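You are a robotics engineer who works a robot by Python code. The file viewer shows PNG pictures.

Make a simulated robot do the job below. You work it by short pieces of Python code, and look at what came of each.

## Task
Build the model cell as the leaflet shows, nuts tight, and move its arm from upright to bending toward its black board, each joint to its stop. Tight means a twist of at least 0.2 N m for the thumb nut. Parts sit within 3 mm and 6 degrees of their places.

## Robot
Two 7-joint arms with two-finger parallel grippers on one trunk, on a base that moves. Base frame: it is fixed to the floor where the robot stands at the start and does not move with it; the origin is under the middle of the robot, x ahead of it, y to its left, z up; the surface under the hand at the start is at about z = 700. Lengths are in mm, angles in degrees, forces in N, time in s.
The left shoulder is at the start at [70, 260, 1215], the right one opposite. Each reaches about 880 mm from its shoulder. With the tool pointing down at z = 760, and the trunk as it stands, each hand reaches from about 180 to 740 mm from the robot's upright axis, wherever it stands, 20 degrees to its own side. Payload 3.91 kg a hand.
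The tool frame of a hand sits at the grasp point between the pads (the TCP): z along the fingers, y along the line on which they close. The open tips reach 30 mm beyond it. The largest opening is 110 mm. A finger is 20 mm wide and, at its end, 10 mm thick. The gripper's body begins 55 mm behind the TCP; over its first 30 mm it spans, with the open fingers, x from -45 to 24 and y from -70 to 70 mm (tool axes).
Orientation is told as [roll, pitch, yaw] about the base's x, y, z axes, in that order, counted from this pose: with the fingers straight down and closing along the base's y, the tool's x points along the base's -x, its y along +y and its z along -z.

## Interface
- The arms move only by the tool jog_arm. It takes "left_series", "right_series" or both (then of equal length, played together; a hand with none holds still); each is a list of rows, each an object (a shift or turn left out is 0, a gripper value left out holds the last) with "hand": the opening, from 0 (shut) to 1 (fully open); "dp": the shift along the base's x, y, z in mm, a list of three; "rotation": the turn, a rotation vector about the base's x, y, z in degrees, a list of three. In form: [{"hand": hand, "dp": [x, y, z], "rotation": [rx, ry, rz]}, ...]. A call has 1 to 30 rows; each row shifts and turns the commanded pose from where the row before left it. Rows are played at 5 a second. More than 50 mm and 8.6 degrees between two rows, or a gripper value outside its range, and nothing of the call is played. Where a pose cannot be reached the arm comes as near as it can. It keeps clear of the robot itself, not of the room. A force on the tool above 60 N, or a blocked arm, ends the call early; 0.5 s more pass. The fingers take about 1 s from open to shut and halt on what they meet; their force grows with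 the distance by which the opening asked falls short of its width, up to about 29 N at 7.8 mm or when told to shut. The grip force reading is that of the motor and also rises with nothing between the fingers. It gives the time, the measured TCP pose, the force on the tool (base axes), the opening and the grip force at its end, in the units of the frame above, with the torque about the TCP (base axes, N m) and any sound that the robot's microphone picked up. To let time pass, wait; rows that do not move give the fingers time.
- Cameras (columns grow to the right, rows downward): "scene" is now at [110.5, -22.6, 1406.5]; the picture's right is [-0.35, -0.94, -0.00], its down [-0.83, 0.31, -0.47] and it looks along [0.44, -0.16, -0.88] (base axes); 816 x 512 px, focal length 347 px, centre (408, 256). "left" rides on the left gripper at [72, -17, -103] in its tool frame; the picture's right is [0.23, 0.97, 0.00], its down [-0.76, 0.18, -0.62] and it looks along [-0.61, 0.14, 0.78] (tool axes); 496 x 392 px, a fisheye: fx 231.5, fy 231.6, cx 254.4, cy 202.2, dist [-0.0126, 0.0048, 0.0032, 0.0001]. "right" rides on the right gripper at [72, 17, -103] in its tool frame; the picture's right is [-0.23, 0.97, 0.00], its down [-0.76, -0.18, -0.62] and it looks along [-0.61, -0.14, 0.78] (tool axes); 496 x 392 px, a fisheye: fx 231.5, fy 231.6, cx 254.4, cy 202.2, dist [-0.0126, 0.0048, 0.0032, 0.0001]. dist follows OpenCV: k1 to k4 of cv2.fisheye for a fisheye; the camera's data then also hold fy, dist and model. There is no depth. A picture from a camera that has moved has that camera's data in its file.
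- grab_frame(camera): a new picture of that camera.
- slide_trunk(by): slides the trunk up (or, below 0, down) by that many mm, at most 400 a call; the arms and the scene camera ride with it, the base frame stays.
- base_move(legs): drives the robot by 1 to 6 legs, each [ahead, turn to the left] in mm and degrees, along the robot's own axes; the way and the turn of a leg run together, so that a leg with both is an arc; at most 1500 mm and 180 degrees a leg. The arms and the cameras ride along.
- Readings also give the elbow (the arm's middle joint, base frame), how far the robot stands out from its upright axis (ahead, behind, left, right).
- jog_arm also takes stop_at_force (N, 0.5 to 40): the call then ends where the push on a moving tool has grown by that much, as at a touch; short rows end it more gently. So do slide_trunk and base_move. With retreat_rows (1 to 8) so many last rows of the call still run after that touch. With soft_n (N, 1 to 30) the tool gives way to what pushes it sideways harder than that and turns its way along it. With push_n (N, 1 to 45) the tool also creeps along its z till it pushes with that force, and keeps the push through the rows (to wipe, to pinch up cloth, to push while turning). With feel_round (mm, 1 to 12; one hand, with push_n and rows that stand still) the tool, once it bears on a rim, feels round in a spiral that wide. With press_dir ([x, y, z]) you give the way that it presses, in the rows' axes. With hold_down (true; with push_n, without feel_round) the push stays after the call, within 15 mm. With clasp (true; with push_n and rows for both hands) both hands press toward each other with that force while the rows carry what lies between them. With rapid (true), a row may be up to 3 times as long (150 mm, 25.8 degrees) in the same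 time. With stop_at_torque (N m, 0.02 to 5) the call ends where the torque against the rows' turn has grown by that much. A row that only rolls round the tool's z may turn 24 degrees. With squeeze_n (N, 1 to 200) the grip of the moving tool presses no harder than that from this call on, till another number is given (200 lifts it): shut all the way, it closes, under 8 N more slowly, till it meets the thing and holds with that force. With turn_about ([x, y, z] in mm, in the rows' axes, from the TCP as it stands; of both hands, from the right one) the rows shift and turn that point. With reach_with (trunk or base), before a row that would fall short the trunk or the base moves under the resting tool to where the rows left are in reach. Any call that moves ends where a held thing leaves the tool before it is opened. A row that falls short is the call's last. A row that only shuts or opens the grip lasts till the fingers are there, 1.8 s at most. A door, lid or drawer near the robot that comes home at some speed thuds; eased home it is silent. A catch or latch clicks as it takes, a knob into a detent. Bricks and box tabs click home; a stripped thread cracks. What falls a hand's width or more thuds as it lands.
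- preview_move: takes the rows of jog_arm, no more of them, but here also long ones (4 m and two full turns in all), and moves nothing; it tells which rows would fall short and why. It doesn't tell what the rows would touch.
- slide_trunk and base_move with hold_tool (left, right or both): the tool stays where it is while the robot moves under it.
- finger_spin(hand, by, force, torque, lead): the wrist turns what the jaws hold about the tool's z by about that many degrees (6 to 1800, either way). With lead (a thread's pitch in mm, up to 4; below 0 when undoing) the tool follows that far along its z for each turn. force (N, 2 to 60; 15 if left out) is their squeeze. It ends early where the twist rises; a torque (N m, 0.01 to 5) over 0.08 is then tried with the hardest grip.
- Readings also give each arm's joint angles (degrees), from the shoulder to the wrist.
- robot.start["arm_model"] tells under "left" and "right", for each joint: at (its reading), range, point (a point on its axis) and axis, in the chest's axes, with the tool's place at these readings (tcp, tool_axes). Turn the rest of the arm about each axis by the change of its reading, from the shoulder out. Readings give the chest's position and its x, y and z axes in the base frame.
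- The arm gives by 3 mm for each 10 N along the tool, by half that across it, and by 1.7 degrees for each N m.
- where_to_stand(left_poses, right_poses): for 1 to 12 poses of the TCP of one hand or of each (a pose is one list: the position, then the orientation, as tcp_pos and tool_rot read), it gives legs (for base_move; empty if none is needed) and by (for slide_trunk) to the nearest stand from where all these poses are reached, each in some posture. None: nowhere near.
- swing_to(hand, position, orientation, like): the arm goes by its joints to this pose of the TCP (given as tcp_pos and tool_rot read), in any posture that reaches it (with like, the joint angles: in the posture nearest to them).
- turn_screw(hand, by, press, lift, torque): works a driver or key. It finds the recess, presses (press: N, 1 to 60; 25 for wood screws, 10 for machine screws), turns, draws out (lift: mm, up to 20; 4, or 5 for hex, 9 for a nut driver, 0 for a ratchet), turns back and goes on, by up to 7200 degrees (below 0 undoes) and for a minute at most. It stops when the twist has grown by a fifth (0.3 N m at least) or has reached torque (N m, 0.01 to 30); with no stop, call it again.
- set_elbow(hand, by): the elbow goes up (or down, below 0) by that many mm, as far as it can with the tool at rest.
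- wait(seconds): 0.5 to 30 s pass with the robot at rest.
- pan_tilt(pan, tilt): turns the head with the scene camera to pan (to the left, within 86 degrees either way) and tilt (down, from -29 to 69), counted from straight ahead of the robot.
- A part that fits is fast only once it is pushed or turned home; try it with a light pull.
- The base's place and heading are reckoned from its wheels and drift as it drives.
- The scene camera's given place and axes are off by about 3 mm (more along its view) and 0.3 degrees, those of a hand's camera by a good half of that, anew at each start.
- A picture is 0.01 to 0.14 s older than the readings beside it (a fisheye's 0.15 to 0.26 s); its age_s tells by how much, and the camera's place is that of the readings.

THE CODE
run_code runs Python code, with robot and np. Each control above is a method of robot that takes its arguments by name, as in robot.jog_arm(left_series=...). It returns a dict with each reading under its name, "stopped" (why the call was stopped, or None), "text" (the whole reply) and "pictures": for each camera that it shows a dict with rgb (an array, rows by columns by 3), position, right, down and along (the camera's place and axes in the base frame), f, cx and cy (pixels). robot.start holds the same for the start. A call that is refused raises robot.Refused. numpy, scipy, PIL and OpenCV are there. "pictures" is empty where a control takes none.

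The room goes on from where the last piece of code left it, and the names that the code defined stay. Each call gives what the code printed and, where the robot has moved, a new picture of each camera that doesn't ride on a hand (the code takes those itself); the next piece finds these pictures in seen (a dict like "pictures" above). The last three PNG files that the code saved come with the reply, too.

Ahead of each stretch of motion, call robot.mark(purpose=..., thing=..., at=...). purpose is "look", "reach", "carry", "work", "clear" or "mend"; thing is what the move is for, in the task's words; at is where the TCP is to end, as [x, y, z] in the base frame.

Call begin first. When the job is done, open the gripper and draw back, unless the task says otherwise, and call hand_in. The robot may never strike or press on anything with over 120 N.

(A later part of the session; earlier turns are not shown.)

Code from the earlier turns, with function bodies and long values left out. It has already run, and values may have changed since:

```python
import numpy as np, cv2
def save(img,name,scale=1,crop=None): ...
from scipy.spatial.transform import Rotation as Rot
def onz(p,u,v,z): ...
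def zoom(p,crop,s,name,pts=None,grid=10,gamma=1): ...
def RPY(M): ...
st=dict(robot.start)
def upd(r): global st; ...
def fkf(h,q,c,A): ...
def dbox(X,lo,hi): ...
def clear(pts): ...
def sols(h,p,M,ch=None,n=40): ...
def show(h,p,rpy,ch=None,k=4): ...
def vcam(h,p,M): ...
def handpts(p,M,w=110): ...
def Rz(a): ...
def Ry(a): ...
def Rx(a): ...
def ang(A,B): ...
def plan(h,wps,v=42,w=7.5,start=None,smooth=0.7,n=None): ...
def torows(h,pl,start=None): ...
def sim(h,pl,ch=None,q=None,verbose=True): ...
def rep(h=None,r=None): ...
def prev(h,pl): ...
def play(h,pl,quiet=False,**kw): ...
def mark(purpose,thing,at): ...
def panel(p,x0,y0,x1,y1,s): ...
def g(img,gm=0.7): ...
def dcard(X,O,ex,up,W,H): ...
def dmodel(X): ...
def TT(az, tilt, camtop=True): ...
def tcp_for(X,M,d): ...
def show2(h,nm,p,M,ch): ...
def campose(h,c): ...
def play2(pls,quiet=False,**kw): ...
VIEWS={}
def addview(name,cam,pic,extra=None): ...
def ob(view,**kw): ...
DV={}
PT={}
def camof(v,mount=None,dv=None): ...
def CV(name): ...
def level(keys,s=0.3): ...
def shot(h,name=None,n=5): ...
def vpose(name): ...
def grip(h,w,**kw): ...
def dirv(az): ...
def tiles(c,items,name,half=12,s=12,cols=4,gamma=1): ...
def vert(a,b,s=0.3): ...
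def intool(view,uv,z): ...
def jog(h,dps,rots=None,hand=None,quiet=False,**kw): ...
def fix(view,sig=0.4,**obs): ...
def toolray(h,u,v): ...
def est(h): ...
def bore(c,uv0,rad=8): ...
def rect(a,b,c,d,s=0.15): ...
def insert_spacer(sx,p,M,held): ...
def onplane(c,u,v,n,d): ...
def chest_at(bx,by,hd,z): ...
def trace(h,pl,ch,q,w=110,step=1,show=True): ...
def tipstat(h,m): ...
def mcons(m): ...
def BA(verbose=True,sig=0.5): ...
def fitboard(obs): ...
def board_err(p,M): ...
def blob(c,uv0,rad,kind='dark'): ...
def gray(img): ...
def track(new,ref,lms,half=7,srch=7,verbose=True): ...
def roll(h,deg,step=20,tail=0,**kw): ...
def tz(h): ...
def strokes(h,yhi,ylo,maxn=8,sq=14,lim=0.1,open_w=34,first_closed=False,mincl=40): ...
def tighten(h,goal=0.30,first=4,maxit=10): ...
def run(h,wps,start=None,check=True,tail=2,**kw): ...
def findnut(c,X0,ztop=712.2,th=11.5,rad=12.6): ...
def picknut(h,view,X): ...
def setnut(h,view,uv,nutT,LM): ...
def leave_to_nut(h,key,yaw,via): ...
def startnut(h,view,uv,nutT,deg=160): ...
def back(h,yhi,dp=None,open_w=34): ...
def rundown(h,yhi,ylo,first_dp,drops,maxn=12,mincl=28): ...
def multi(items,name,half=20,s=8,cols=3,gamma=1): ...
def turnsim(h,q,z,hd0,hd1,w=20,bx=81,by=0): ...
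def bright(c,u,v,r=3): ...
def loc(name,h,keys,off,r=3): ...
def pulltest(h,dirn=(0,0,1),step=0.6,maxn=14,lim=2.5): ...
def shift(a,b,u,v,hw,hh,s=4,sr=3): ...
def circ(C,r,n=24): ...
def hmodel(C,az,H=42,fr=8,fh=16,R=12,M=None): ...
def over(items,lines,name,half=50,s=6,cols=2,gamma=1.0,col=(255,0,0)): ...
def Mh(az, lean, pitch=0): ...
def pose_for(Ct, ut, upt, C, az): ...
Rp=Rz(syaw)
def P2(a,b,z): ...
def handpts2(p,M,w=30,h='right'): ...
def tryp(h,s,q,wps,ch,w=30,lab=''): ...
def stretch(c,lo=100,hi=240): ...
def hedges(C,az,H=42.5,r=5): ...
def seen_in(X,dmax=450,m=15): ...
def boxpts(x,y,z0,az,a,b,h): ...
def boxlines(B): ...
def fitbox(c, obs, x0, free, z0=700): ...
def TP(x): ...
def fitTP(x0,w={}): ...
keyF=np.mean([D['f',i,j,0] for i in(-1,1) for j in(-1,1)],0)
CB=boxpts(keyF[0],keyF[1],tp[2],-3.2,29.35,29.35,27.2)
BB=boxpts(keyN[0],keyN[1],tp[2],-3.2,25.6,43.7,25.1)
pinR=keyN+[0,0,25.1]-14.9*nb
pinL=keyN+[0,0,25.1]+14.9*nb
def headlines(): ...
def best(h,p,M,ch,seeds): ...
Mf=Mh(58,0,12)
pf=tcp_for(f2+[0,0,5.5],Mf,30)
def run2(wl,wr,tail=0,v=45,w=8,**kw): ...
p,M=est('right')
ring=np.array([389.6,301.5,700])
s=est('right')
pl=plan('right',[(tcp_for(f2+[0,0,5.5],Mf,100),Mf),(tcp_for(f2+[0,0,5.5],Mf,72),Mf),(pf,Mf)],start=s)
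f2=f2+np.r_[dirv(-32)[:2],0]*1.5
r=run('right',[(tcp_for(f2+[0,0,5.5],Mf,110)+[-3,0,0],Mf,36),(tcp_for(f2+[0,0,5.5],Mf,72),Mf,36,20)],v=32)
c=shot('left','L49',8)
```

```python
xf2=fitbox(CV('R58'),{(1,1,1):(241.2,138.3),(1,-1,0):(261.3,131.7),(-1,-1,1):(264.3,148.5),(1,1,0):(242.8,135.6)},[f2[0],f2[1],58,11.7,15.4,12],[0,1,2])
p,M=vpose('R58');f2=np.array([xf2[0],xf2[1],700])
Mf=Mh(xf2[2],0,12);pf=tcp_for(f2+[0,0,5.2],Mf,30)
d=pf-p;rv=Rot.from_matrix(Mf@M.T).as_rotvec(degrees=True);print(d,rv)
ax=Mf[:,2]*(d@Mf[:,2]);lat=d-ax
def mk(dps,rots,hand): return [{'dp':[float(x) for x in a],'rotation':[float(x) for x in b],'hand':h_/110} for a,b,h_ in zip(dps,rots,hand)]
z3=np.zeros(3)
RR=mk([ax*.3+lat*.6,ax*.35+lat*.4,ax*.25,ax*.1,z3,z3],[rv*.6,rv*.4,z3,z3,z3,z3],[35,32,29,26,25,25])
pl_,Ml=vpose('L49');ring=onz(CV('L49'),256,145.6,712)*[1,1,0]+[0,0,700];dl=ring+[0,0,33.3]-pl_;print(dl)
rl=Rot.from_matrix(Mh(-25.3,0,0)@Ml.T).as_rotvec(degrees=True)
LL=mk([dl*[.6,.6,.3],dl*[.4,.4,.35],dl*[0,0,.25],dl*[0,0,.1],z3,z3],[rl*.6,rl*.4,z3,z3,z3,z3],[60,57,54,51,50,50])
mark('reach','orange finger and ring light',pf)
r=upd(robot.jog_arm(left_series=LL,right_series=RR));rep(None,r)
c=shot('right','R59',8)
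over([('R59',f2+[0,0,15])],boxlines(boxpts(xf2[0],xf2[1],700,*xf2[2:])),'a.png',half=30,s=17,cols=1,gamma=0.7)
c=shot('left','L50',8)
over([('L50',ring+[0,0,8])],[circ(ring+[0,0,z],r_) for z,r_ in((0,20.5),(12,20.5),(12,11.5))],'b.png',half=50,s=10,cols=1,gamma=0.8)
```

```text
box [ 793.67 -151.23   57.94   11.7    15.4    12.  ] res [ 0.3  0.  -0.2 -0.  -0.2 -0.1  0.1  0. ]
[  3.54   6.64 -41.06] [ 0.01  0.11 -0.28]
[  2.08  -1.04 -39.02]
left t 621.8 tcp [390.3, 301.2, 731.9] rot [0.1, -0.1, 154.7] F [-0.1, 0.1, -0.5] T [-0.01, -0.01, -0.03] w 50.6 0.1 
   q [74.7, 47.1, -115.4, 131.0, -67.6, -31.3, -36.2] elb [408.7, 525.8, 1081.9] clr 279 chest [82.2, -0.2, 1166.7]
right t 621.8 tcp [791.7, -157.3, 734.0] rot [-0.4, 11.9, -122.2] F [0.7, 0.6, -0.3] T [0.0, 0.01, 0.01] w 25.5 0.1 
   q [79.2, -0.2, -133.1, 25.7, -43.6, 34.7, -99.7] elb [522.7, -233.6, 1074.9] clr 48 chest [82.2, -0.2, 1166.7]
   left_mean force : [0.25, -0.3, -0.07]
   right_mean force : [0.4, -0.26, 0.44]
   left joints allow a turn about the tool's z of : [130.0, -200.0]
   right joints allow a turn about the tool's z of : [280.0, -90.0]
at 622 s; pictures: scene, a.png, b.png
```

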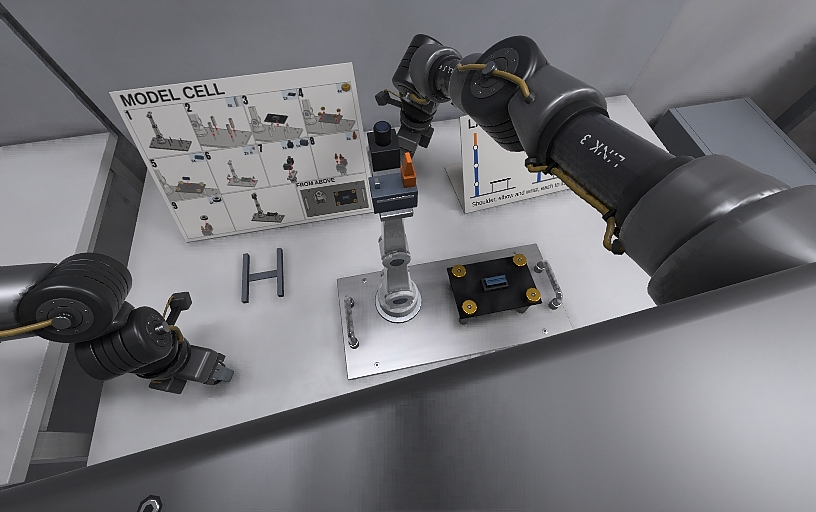

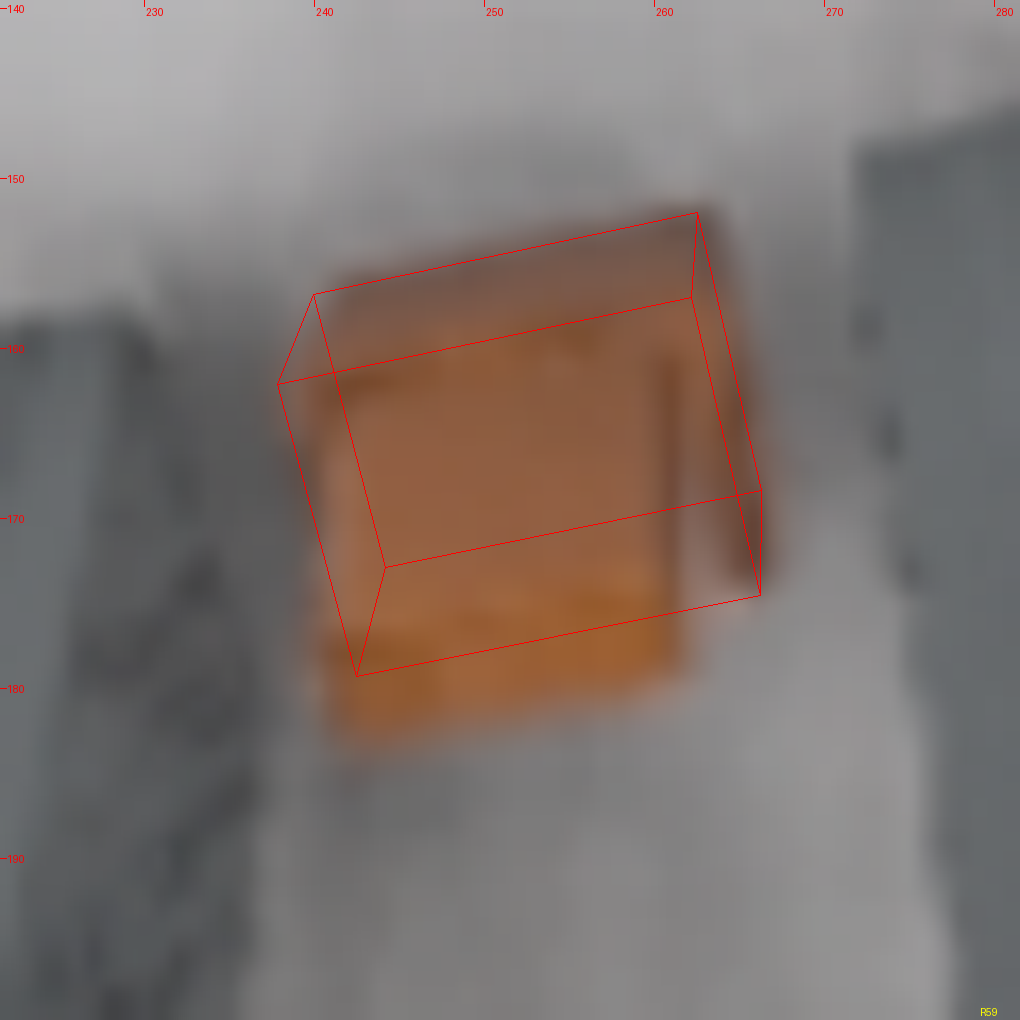

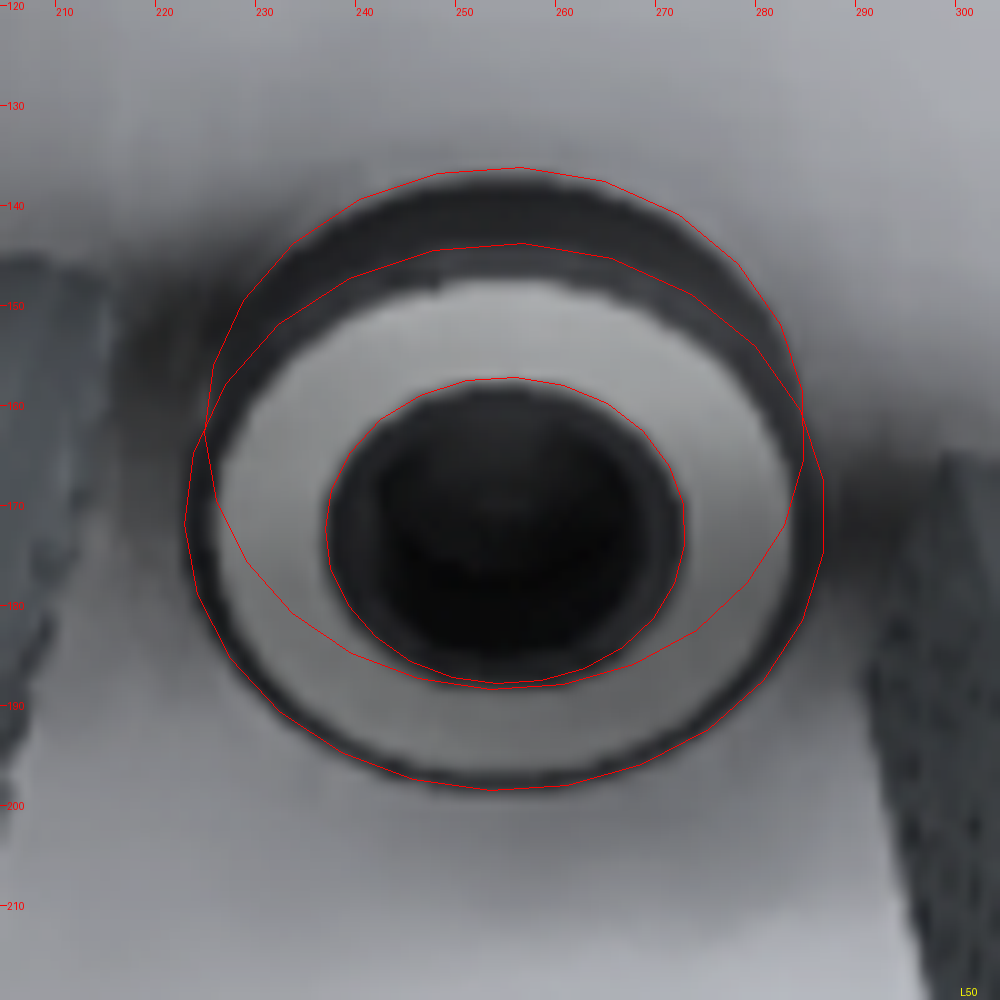

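```python
p,M=vpose('R59');print(M.T@(f2-p), intool('L50',(254.7,173),712))
r=upd(robot.jog_arm(left_series=[{'hand':0}],right_series=[{'hand':0}]));rep(None,r)
r=upd(robot.wait(seconds=0.5))
c=shot('right','R60',8)
over([('R60',f2+[0,0,15])],boxlines(boxpts(xf2[0],xf2[1],700,*xf2[2:])),'a.png',half=30,s=17,cols=1,gamma=0.7)
c=shot('left','L51',8)
over([('L51',ring+[0,0,8])],[circ(ring+[0,0,z],r_) for z,r_ in((0,20.5),(12,20.5),(12,11.5))],'b.png',half=50,s=10,cols=1,gamma=0.8)
```

```text
[-0.63 -0.42 34.87] [ 1.03 -0.62 20.7 ]
left t 622.6 tcp [390.5, 301.4, 732.4] rot [0.2, -0.1, 154.7] F [0.5, 0.2, -0.2] T [-0.01, -0.01, 0.0] w 37.8 28.9 
   q [74.8, 47.2, -115.4, 131.1, -67.6, -31.2, -36.2] elb [406.7, 520.9, 1082.6] clr 280 chest [82.2, -0.2, 1166.7]
right t 622.6 tcp [791.8, -157.1, 733.8] rot [-0.4, 11.9, -122.2] F [0.4, -0.7, 0.0] T [-0.02, -0.01, 0.0] w 15.8 28.8 
   q [79.1, -0.4, -133.3, 25.4, -43.6, 34.9, -99.6] elb [522.3, -227.0, 1074.5] clr 48 chest [82.2, -0.2, 1166.7]
   left_mean force : [0.03, 0.07, -0.32]
   right_mean force : [-0.22, -0.17, 0.19]
   left joints allow a turn about the tool's z of : [130.0, -200.0]
   right joints allow a turn about the tool's z of : [280.0, -90.0]
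at 623 s; pictures: scene, a.png, b.png
```

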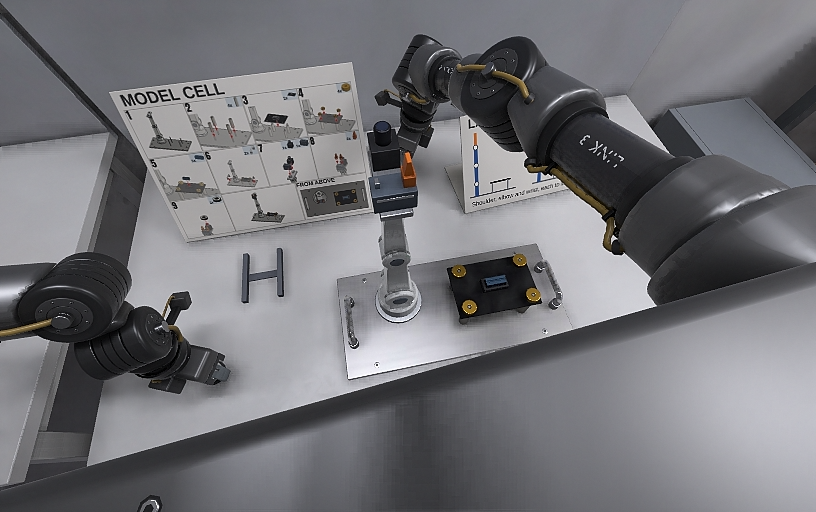

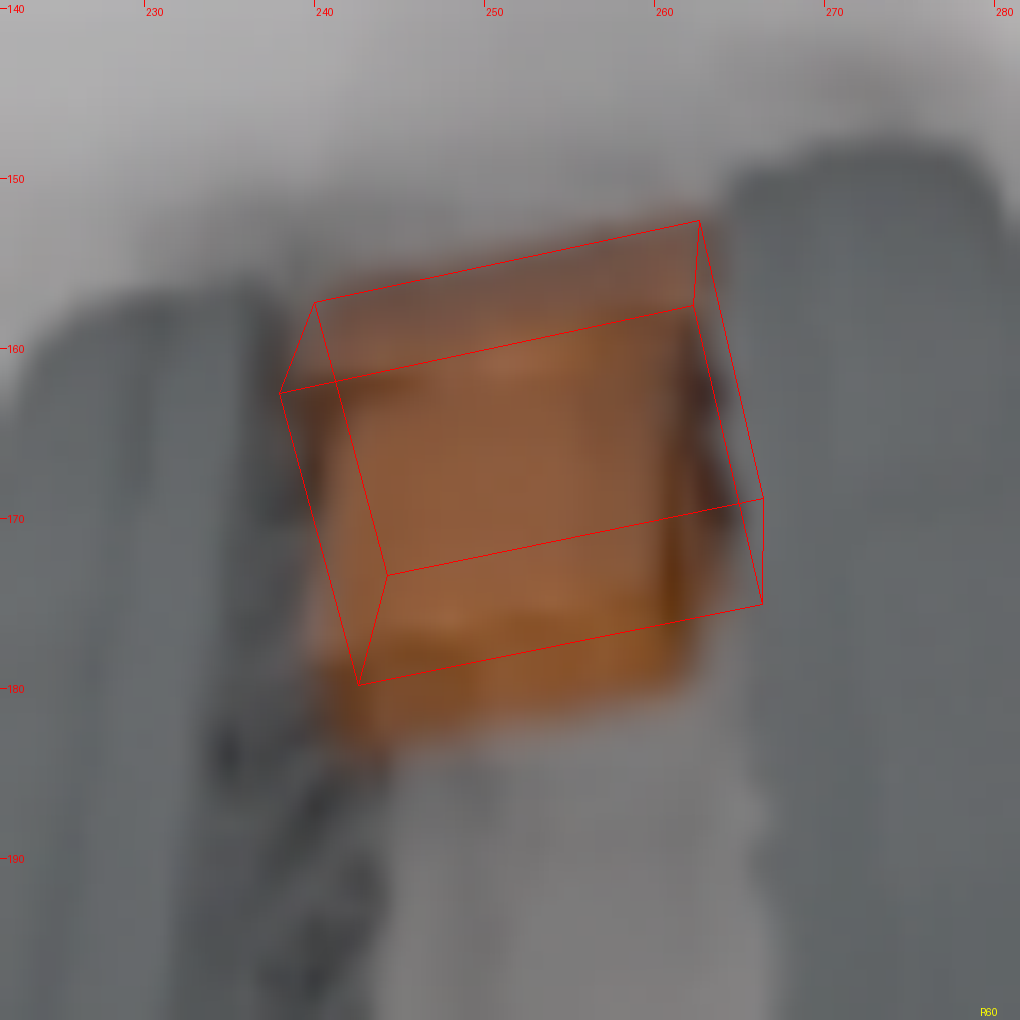

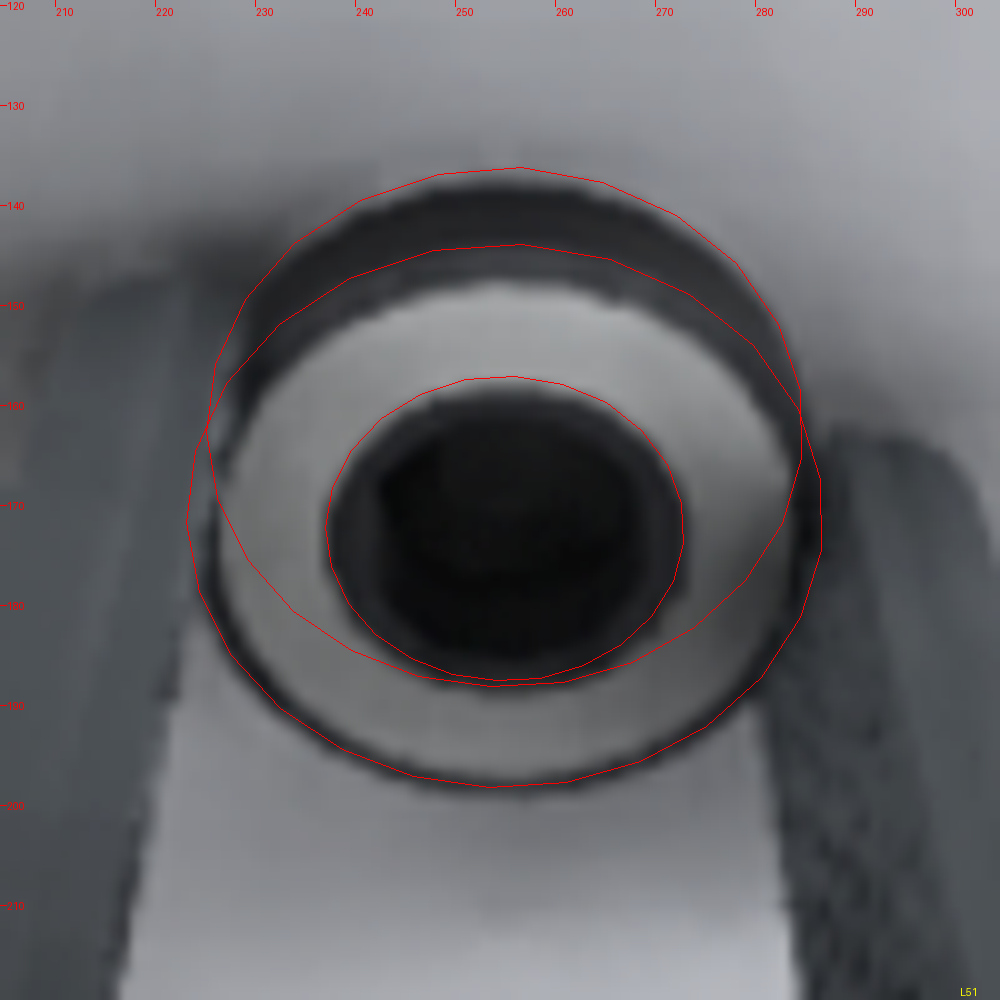

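```python
c=CV('R60');p,M=vpose('R60')
x=fitbox(c,{(1,1,1):(238.6,161.8),(1,-1,0):(263.4,151.7),(1,1,0):(240.7,156.5)},xf2,[0,1])
gC=M.T@(np.array([x[0],x[1],700])-p);gU=M.T@np.r_[dirv(x[2])[:2],0];gUp=M.T@[0,0,1.];print(gC,gU,gUp);gU[1]=0;gC[1]=0;gUp[1]=0
pl_,Ml=vpose('L51');rUp=Ml.T@[0,0,1.];rC=intool('L51',(255.2,173.7),712)-12*rUp;print('ring',rC,rUp)
q1=np.array(st['right_joint angles']);cl=[]
for z in np.linspace(st['chest position'][2],1386,14):
    c_,A_=chest_at(82,0,0.8,z);pts,Rt,ax=fkf('right',q1,c_,A_);cl.append((clear(pts),dmodel(handpts2(pts[7],Rt,16)).min()))
print(np.round(cl).T)
pq,Mq=pose_for(gC,gU,gUp,pinL,-93.2);print(pq,RPY(Mq))
wp=[([760,-168,1080],None,None),([650,-165,1165],Mh(20,0,10),None),([510,-85,1195],Mh(-65,0,12),None),(pq+[22,4,55],Mq,None),(pq+[2,10,32],Mq,None,20)]
_=tryp('right',(pts[7],Rt),q1,wp,chest_at(82,0,0.8,1386),16,'carry')
```

```text
box [ 794.38 -151.18   57.94   11.7    15.4    12.  ] res [ 0.  0. -0. -0. -0.  0.]
[-0.44  0.17 34.71] [ 0.98 -0.    0.2 ] [ 0.2  -0.01 -0.98]
ring [ 0.1  -0.04 33.62] [-0.01 -0.   -1.  ]
[[ 47.  53.  58.  61.  65.  68.  73.  73.  74.  75.  78.  84.  91. 101.]
 [ 66.  63.  61.  59.  53.  48.  47.  48.  45.  47.  55.  66.  75.  76.]]
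[ 411.98  -31.43 1130.59] [-0.   11.71 86.8 ]
carry clr 101 5 err 0.1 q [107.  -7. -99. 122. -81.  17. 132.] elb [ 511. -176. 1492.]
at 623 s; pictures: none, as the robot has not moved
```

```python
mark('carry','orange finger',pq)
r=upd(robot.slide_trunk(by=220));rep(None,r)
assert not r['stopped'] and st['right_grip_width']>14
r=run('right',wp,v=45,w=8)
c=shot('right','R61',8)
def headlines(): return boxlines(BB)[1:2]+boxlines(CB)[1:2]+[boxlines(boxpts(q[0],q[1],q[2],-3.2,7.3,4.6,8))[1] for q in(pinL,)]+[circ(keyF+[0,0,45],8.5)]+boxlines(boxpts(*pinR,-3.2,15.4,11.7,12))[1:2]
tiles(c,[(k,PT[k]) for k in['blk101','blk001','cube101','cube111','stud_FL_t','stud_NL_t','stud_FR_t','stud_NR_t']],'a.png',half=10,s=14,cols=4,gamma=0.7)
over([('R61',(228,140))],headlines(),'b.png',half=66,s=8,cols=1,gamma=0.6)
```

```text
left t 626.3 tcp [391.2, 301.7, 951.9] rot [0.1, 0.0, 154.8] F [-0.9, -0.5, -0.1] T [-0.02, -0.01, 0.0] w 37.8 28.9 
   q [75.8, 47.1, -115.9, 131.7, -67.7, -30.8, -35.5] elb [409.1, 523.4, 1300.3] clr 286 chest [82.9, -0.8, 1382.7]
right t 626.3 tcp [791.0, -156.6, 952.9] rot [-0.4, 11.8, -122.2] F [0.9, 0.0, 0.4] T [0.02, 0.0, -0.02] w 15.8 28.7 
   q [80.0, 0.4, -133.1, 27.5, -43.5, 34.2, -99.0] elb [528.7, -235.4, 1294.2] clr 101 chest [82.9, -0.8, 1382.7]
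sim 26 rows; arm clr 101 hand clr 5 err 0.1 [108.  -7. -98. 122. -81.  17. 132.] [ 511. -176. 1491.]
right t 631.9 tcp [414.1, -20.1, 1162.6] rot [0.4, 11.9, 87.0] F [0.1, -0.3, 0.0] T [0.02, 0.04, -0.01] w 15.8 29.0 
   q [115.3, -8.9, -106.6, 122.4, -68.3, 19.1, 132.3] elb [492.7, -163.9, 1535.2] clr 102 chest [81.6, 0.7, 1384.4]
   left_mean force : [0.26, 0.01, 0.52]
   right_mean force : [-0.2, 0.2, -0.01]
   right joints allow a turn about the tool's z of : [40.0, -300.0]
at 632 s; pictures: scene, a.png, b.png
```

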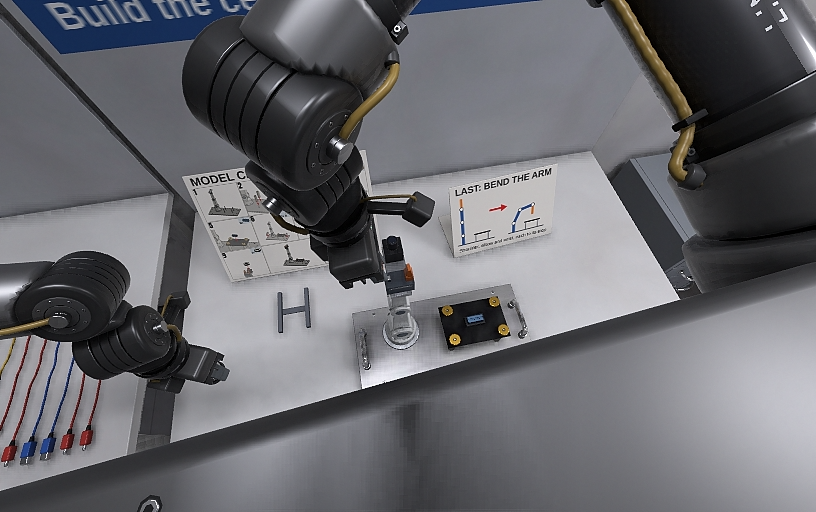

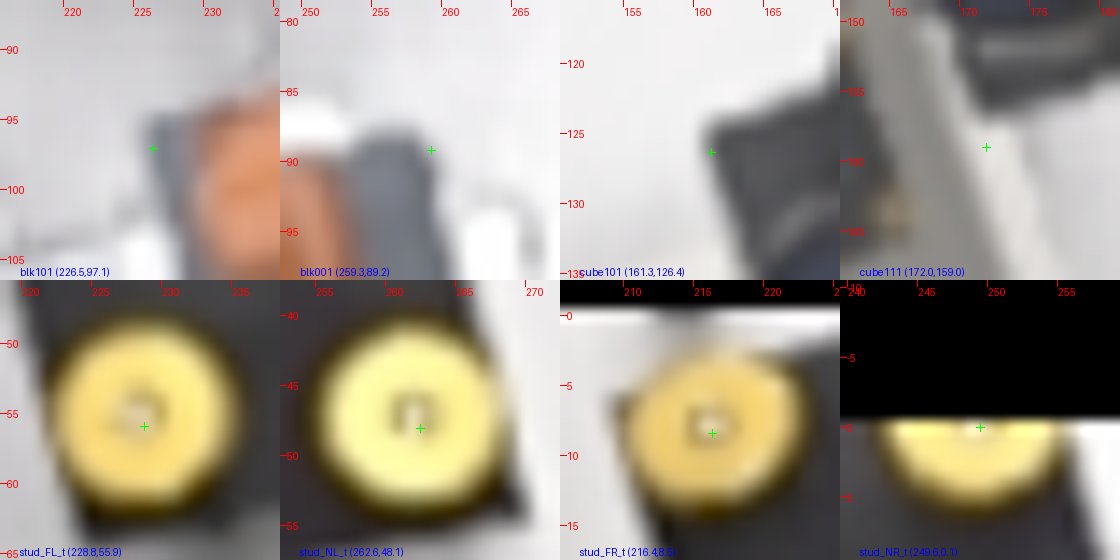

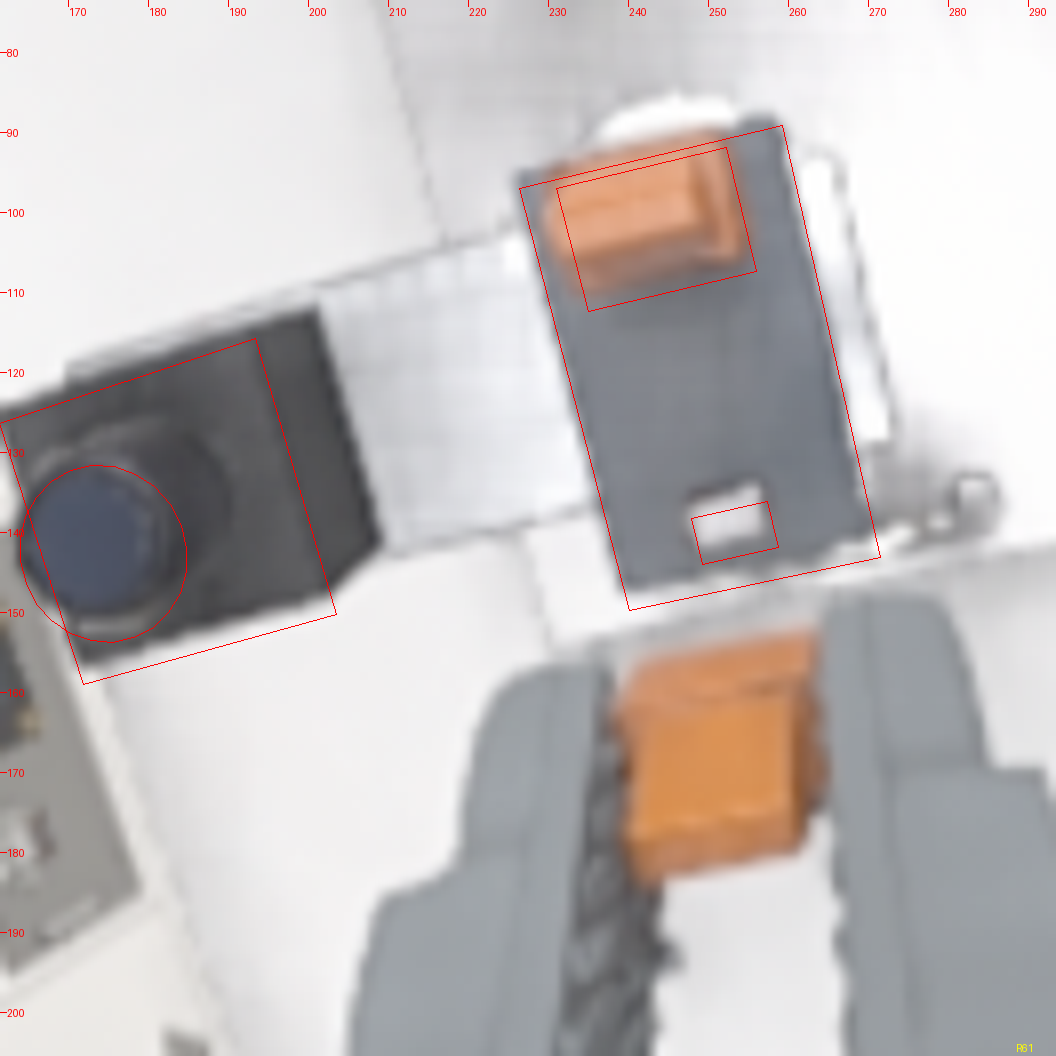

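```python
VIEWS['R61']['sig']=[3,3,1.5,.15,.15,.4]
p,M=fix('R61',blk101=(225.8,94.8),blk001=(258.4,87.4),blk111=(239.3,147.9),cube101=(160.7,124.5),cube111=(171.3,156.9),stud_FL_t=(228.3,55.1),stud_NL_t=(262.1,47.2),stud_FR_t=(216.3,7.9))
print(shift(CV('R60'),CV('R61'),251,170,9,12), Rp.T@(onz(CV('R61'),252.4,139,pinL[2]+8)-pinL))
d=pq+[0,0,11.5]-p;rv=Rot.from_matrix(Mq@M.T).as_rotvec(degrees=True);print(p,d,rv)
mark('work','orange finger',pq)
r=jog('right',[d*[.5,.5,.25],d*[.4,.4,.4],d*[.1,.1,.35],[0,0,0],[0,0,0]],rots=[rv*.6,rv*.4]+[[0,0,0]]*3)
c=shot('right','R62',8);DV['R62']=DV['R61'].copy();c=CV('R62')
tiles(c,[(k,PT[k]) for k in['blk101','blk001','cube101','cube111','stud_FL_t','stud_NL_t','stud_FR_t','stud_NR_t']],'a.png',half=10,s=14,cols=4,gamma=0.7)
over([('R62',(224,145))],headlines(),'b.png',half=66,s=8,cols=1,gamma=0.6)
```

```text
fix R61 [-0.2   1.67  0.57  0.04  0.03  0.07] res [-0.1  0.3  0.1 -0.2  0.  -0.1 -0.  -0.1 -0.1  0.1  0.2  0.1  0.1  0.1 -0.2 -0.1]
(array([ 0.38, -0.12]), 0.65) [0.25 0.81 8.  ]
[ 413.64  -19.39 1163.02] [ -1.66 -12.04 -20.94] [ 0.1  -0.36 -0.09]
right t 633.0 tcp [412.2, -32.8, 1142.3] rot [-0.2, 11.6, 86.9] F [-0.4, 0.1, -0.2] T [-0.01, -0.02, 0.01] w 15.8 28.6 
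   q [112.8, -8.3, -108.6, 124.9, -68.0, 14.6, 133.6] elb [499.0, -172.6, 1517.8] clr 80 chest [81.6, 1.0, 1384.4]
   left_mean force : [-0.2, 0.16, 0.13]
   right_mean force : [-0.11, -0.06, 0.05]
   right joints allow a turn about the tool's z of : [40.0, -300.0]
at 633 s; pictures: scene, a.png, b.png
```

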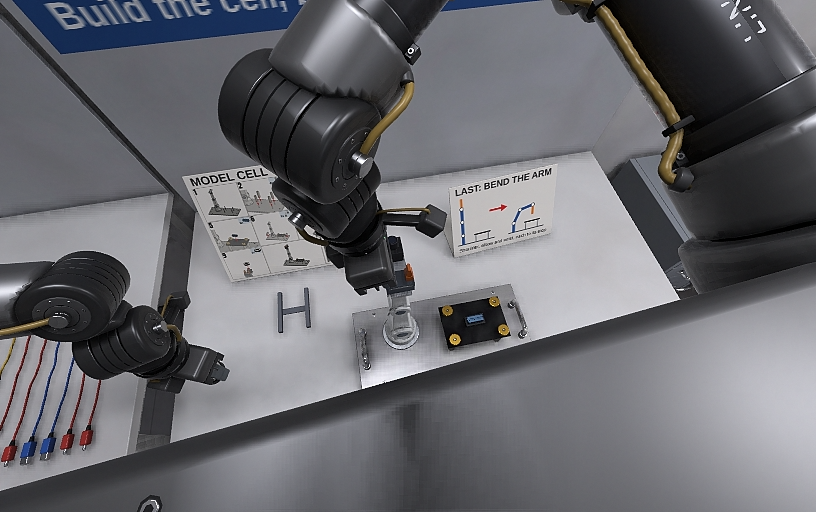

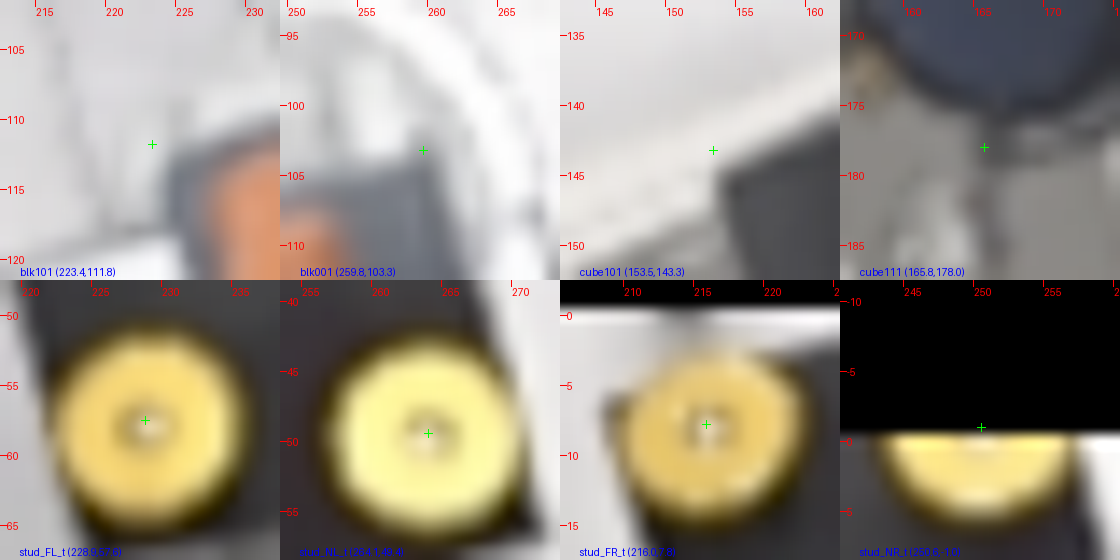

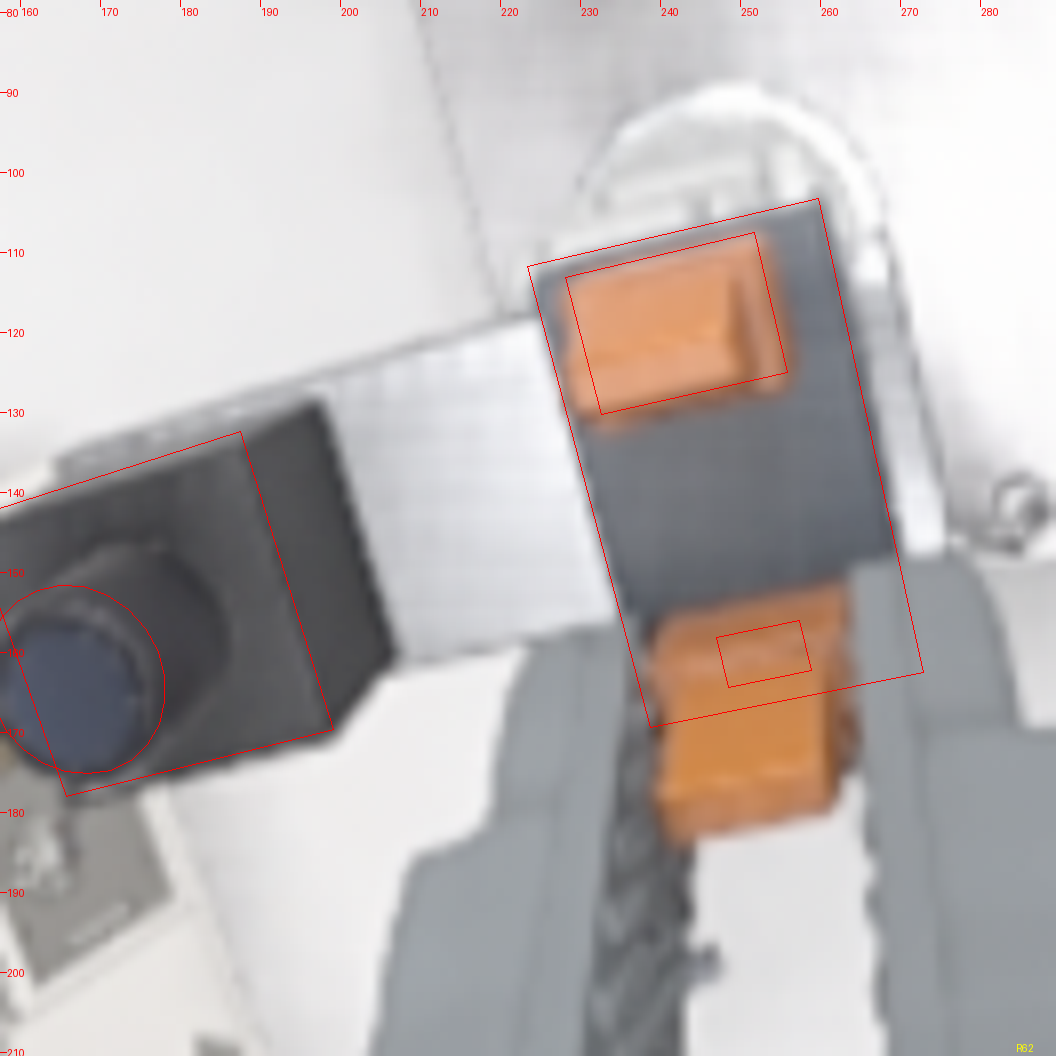

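```python
VIEWS['R62']['sig']=[3,3,1.5,.15,.15,.4]
p,M=fix('R62',blk101=(223.8,112.8),blk001=(260.4,103.9),cube101=(153.5,144.9),cube111=(166,179.6),stud_FL_t=(229.1,57.9),stud_NL_t=(264.2,49.7),stud_FR_t=(216.1,8.2))
d=pinL+[0.1,0.35,0]-(p+M@gC);print(p,d,Rot.from_matrix(Mq@M.T).as_rotvec(degrees=True))
r=jog('right',[[d[0],d[1],-1.0],[0,0,-1]]+[[0,0,-1.6]]*9,stop_at_force=5)
c=shot('right','R63',6);DV['R63']=DV['R62'].copy();c=CV('R63');print(vpose('R63')[0],pq)
over([('R63',(224,150))],headlines(),'b.png',half=66,s=8,cols=1,gamma=0.6)
```

```text
fix R62 [ 0.21  1.05 -0.82 -0.02 -0.02 -0.14] res [-0.   0.1 -0.   0.2 -0.  -0.3  0.1 -0.  -0.   0.1  0.1 -0.  -0.2 -0.1]
[ 411.54  -31.99 1141.8 ] [  0.39   0.77 -11.19] [-0.24  0.26  0.05]
right t 635.5 tcp [412.4, -32.7, 1133.8] rot [-0.2, 11.7, 86.9] F [-0.4, -0.4, 0.8] T [-0.08, -0.02, -0.01] w 15.8 29.0 
   q [111.5, -8.9, -109.6, 124.2, -68.1, 13.4, 133.4] elb [499.3, -166.4, 1511.5] clr 70 chest [81.4, 0.6, 1384.3]
STOPPED stopped in row 10 (right hand): the force on the tool changed by as much as was asked; the commanded pose now lies on the row's line, as far along as the tool got
   right joints allow a turn about the tool's z of : [40.0, -300.0]
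   heard : snap
   stopped in row 10 (right hand) : the force on the tool changed by as much as was asked; the commanded pose now lies on the row's line, as far along as the tool got
[ 412.13  -31.99 1132.4 ] [ 411.98  -31.43 1130.59]
at 636 s; pictures: scene, b.png
```

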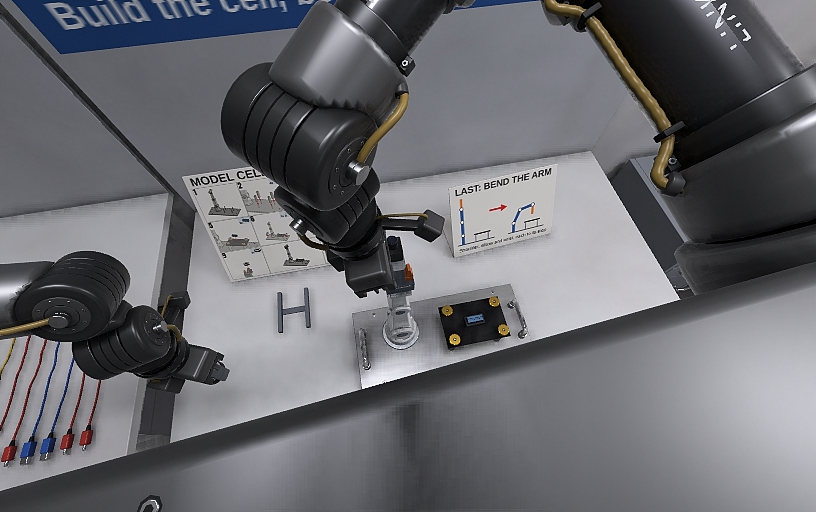

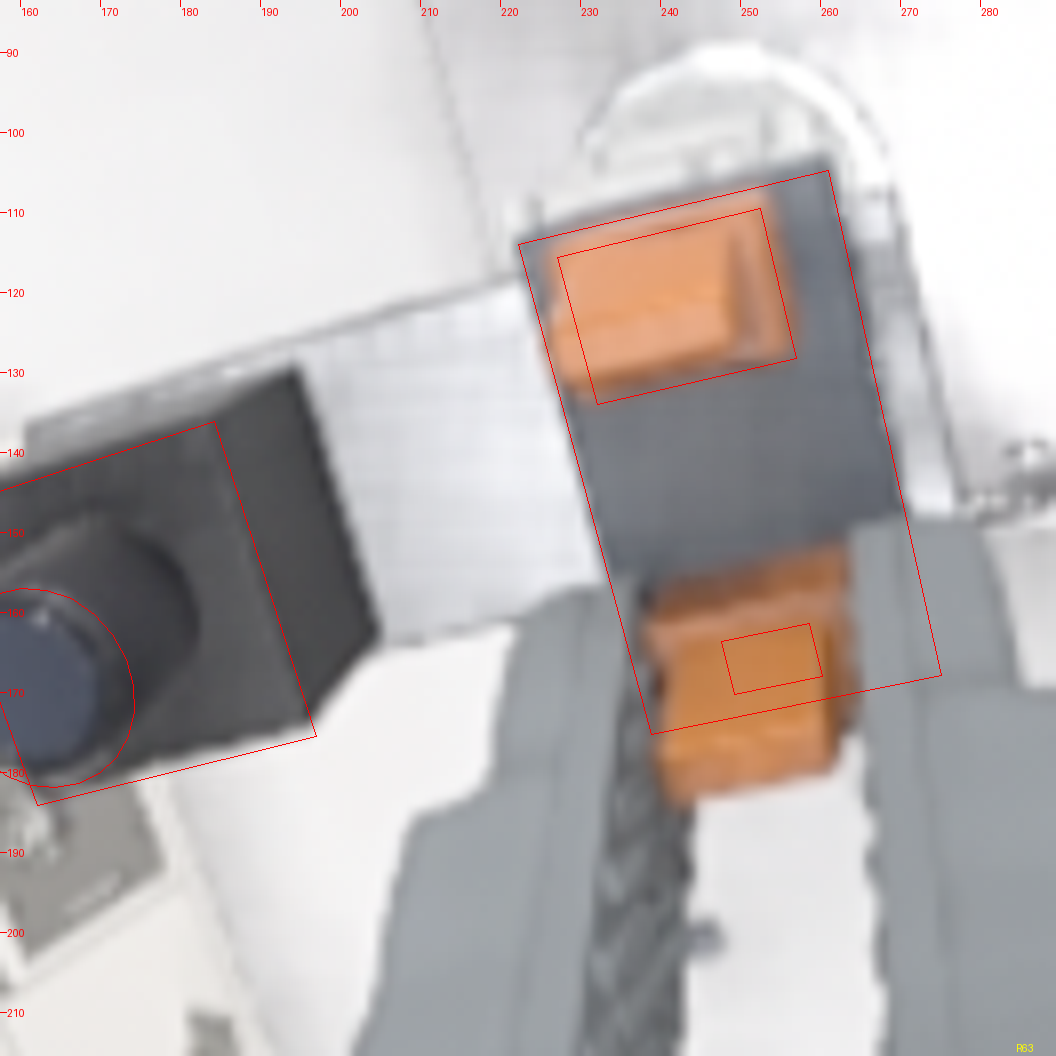

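```python
r=jog('right',[[0,0,-2.2],[0,0,0],[0,0,0],[0,0,0]])
r=jog('right',[[0,0,3.5],[0,0,0],[0,0,0],[0,0,0]])
c=shot('right','R64',8);DV['R64']=DV['R62'].copy();c=CV('R64')
tiles(c,[(k,PT[k]) for k in['blk101','blk001','cube101','cube111','stud_FL_t','stud_NL_t','stud_FR_t','cube010']],'a.png',half=10,s=14,cols=4,gamma=0.7)
```

```text
right t 636.4 tcp [412.3, -32.5, 1133.8] rot [-0.3, 11.7, 86.9] F [-0.3, -0.2, 6.4] T [-0.14, -0.01, 0.02] w 15.8 28.4 
   q [111.5, -9.0, -109.6, 124.0, -68.2, 13.4, 133.3] elb [502.4, -165.5, 1510.9] clr 70 chest [81.1, 0.6, 1384.4]
   left_mean force : [-0.17, -0.15, -0.14]
   right_mean force : [0.22, -0.41, 6.43]
   right joints allow a turn about the tool's z of : [40.0, -300.0]
right t 637.3 tcp [412.4, -33.0, 1133.9] rot [-0.2, 11.6, 87.0] F [-1.3, 1.4, -2.7] T [0.04, -0.01, -0.02] w 15.8 28.2 
   q [111.5, -8.7, -109.5, 124.4, -68.1, 13.2, 133.5] elb [498.2, -167.3, 1513.0] clr 70 chest [81.6, 1.0, 1384.3]
   left_mean force : [-0.03, 0.24, -0.02]
   right_mean force : [-0.35, 1.17, -2.68]
   right joints allow a turn about the tool's z of : [40.0, -300.0]
at 637 s; pictures: scene, a.png
```

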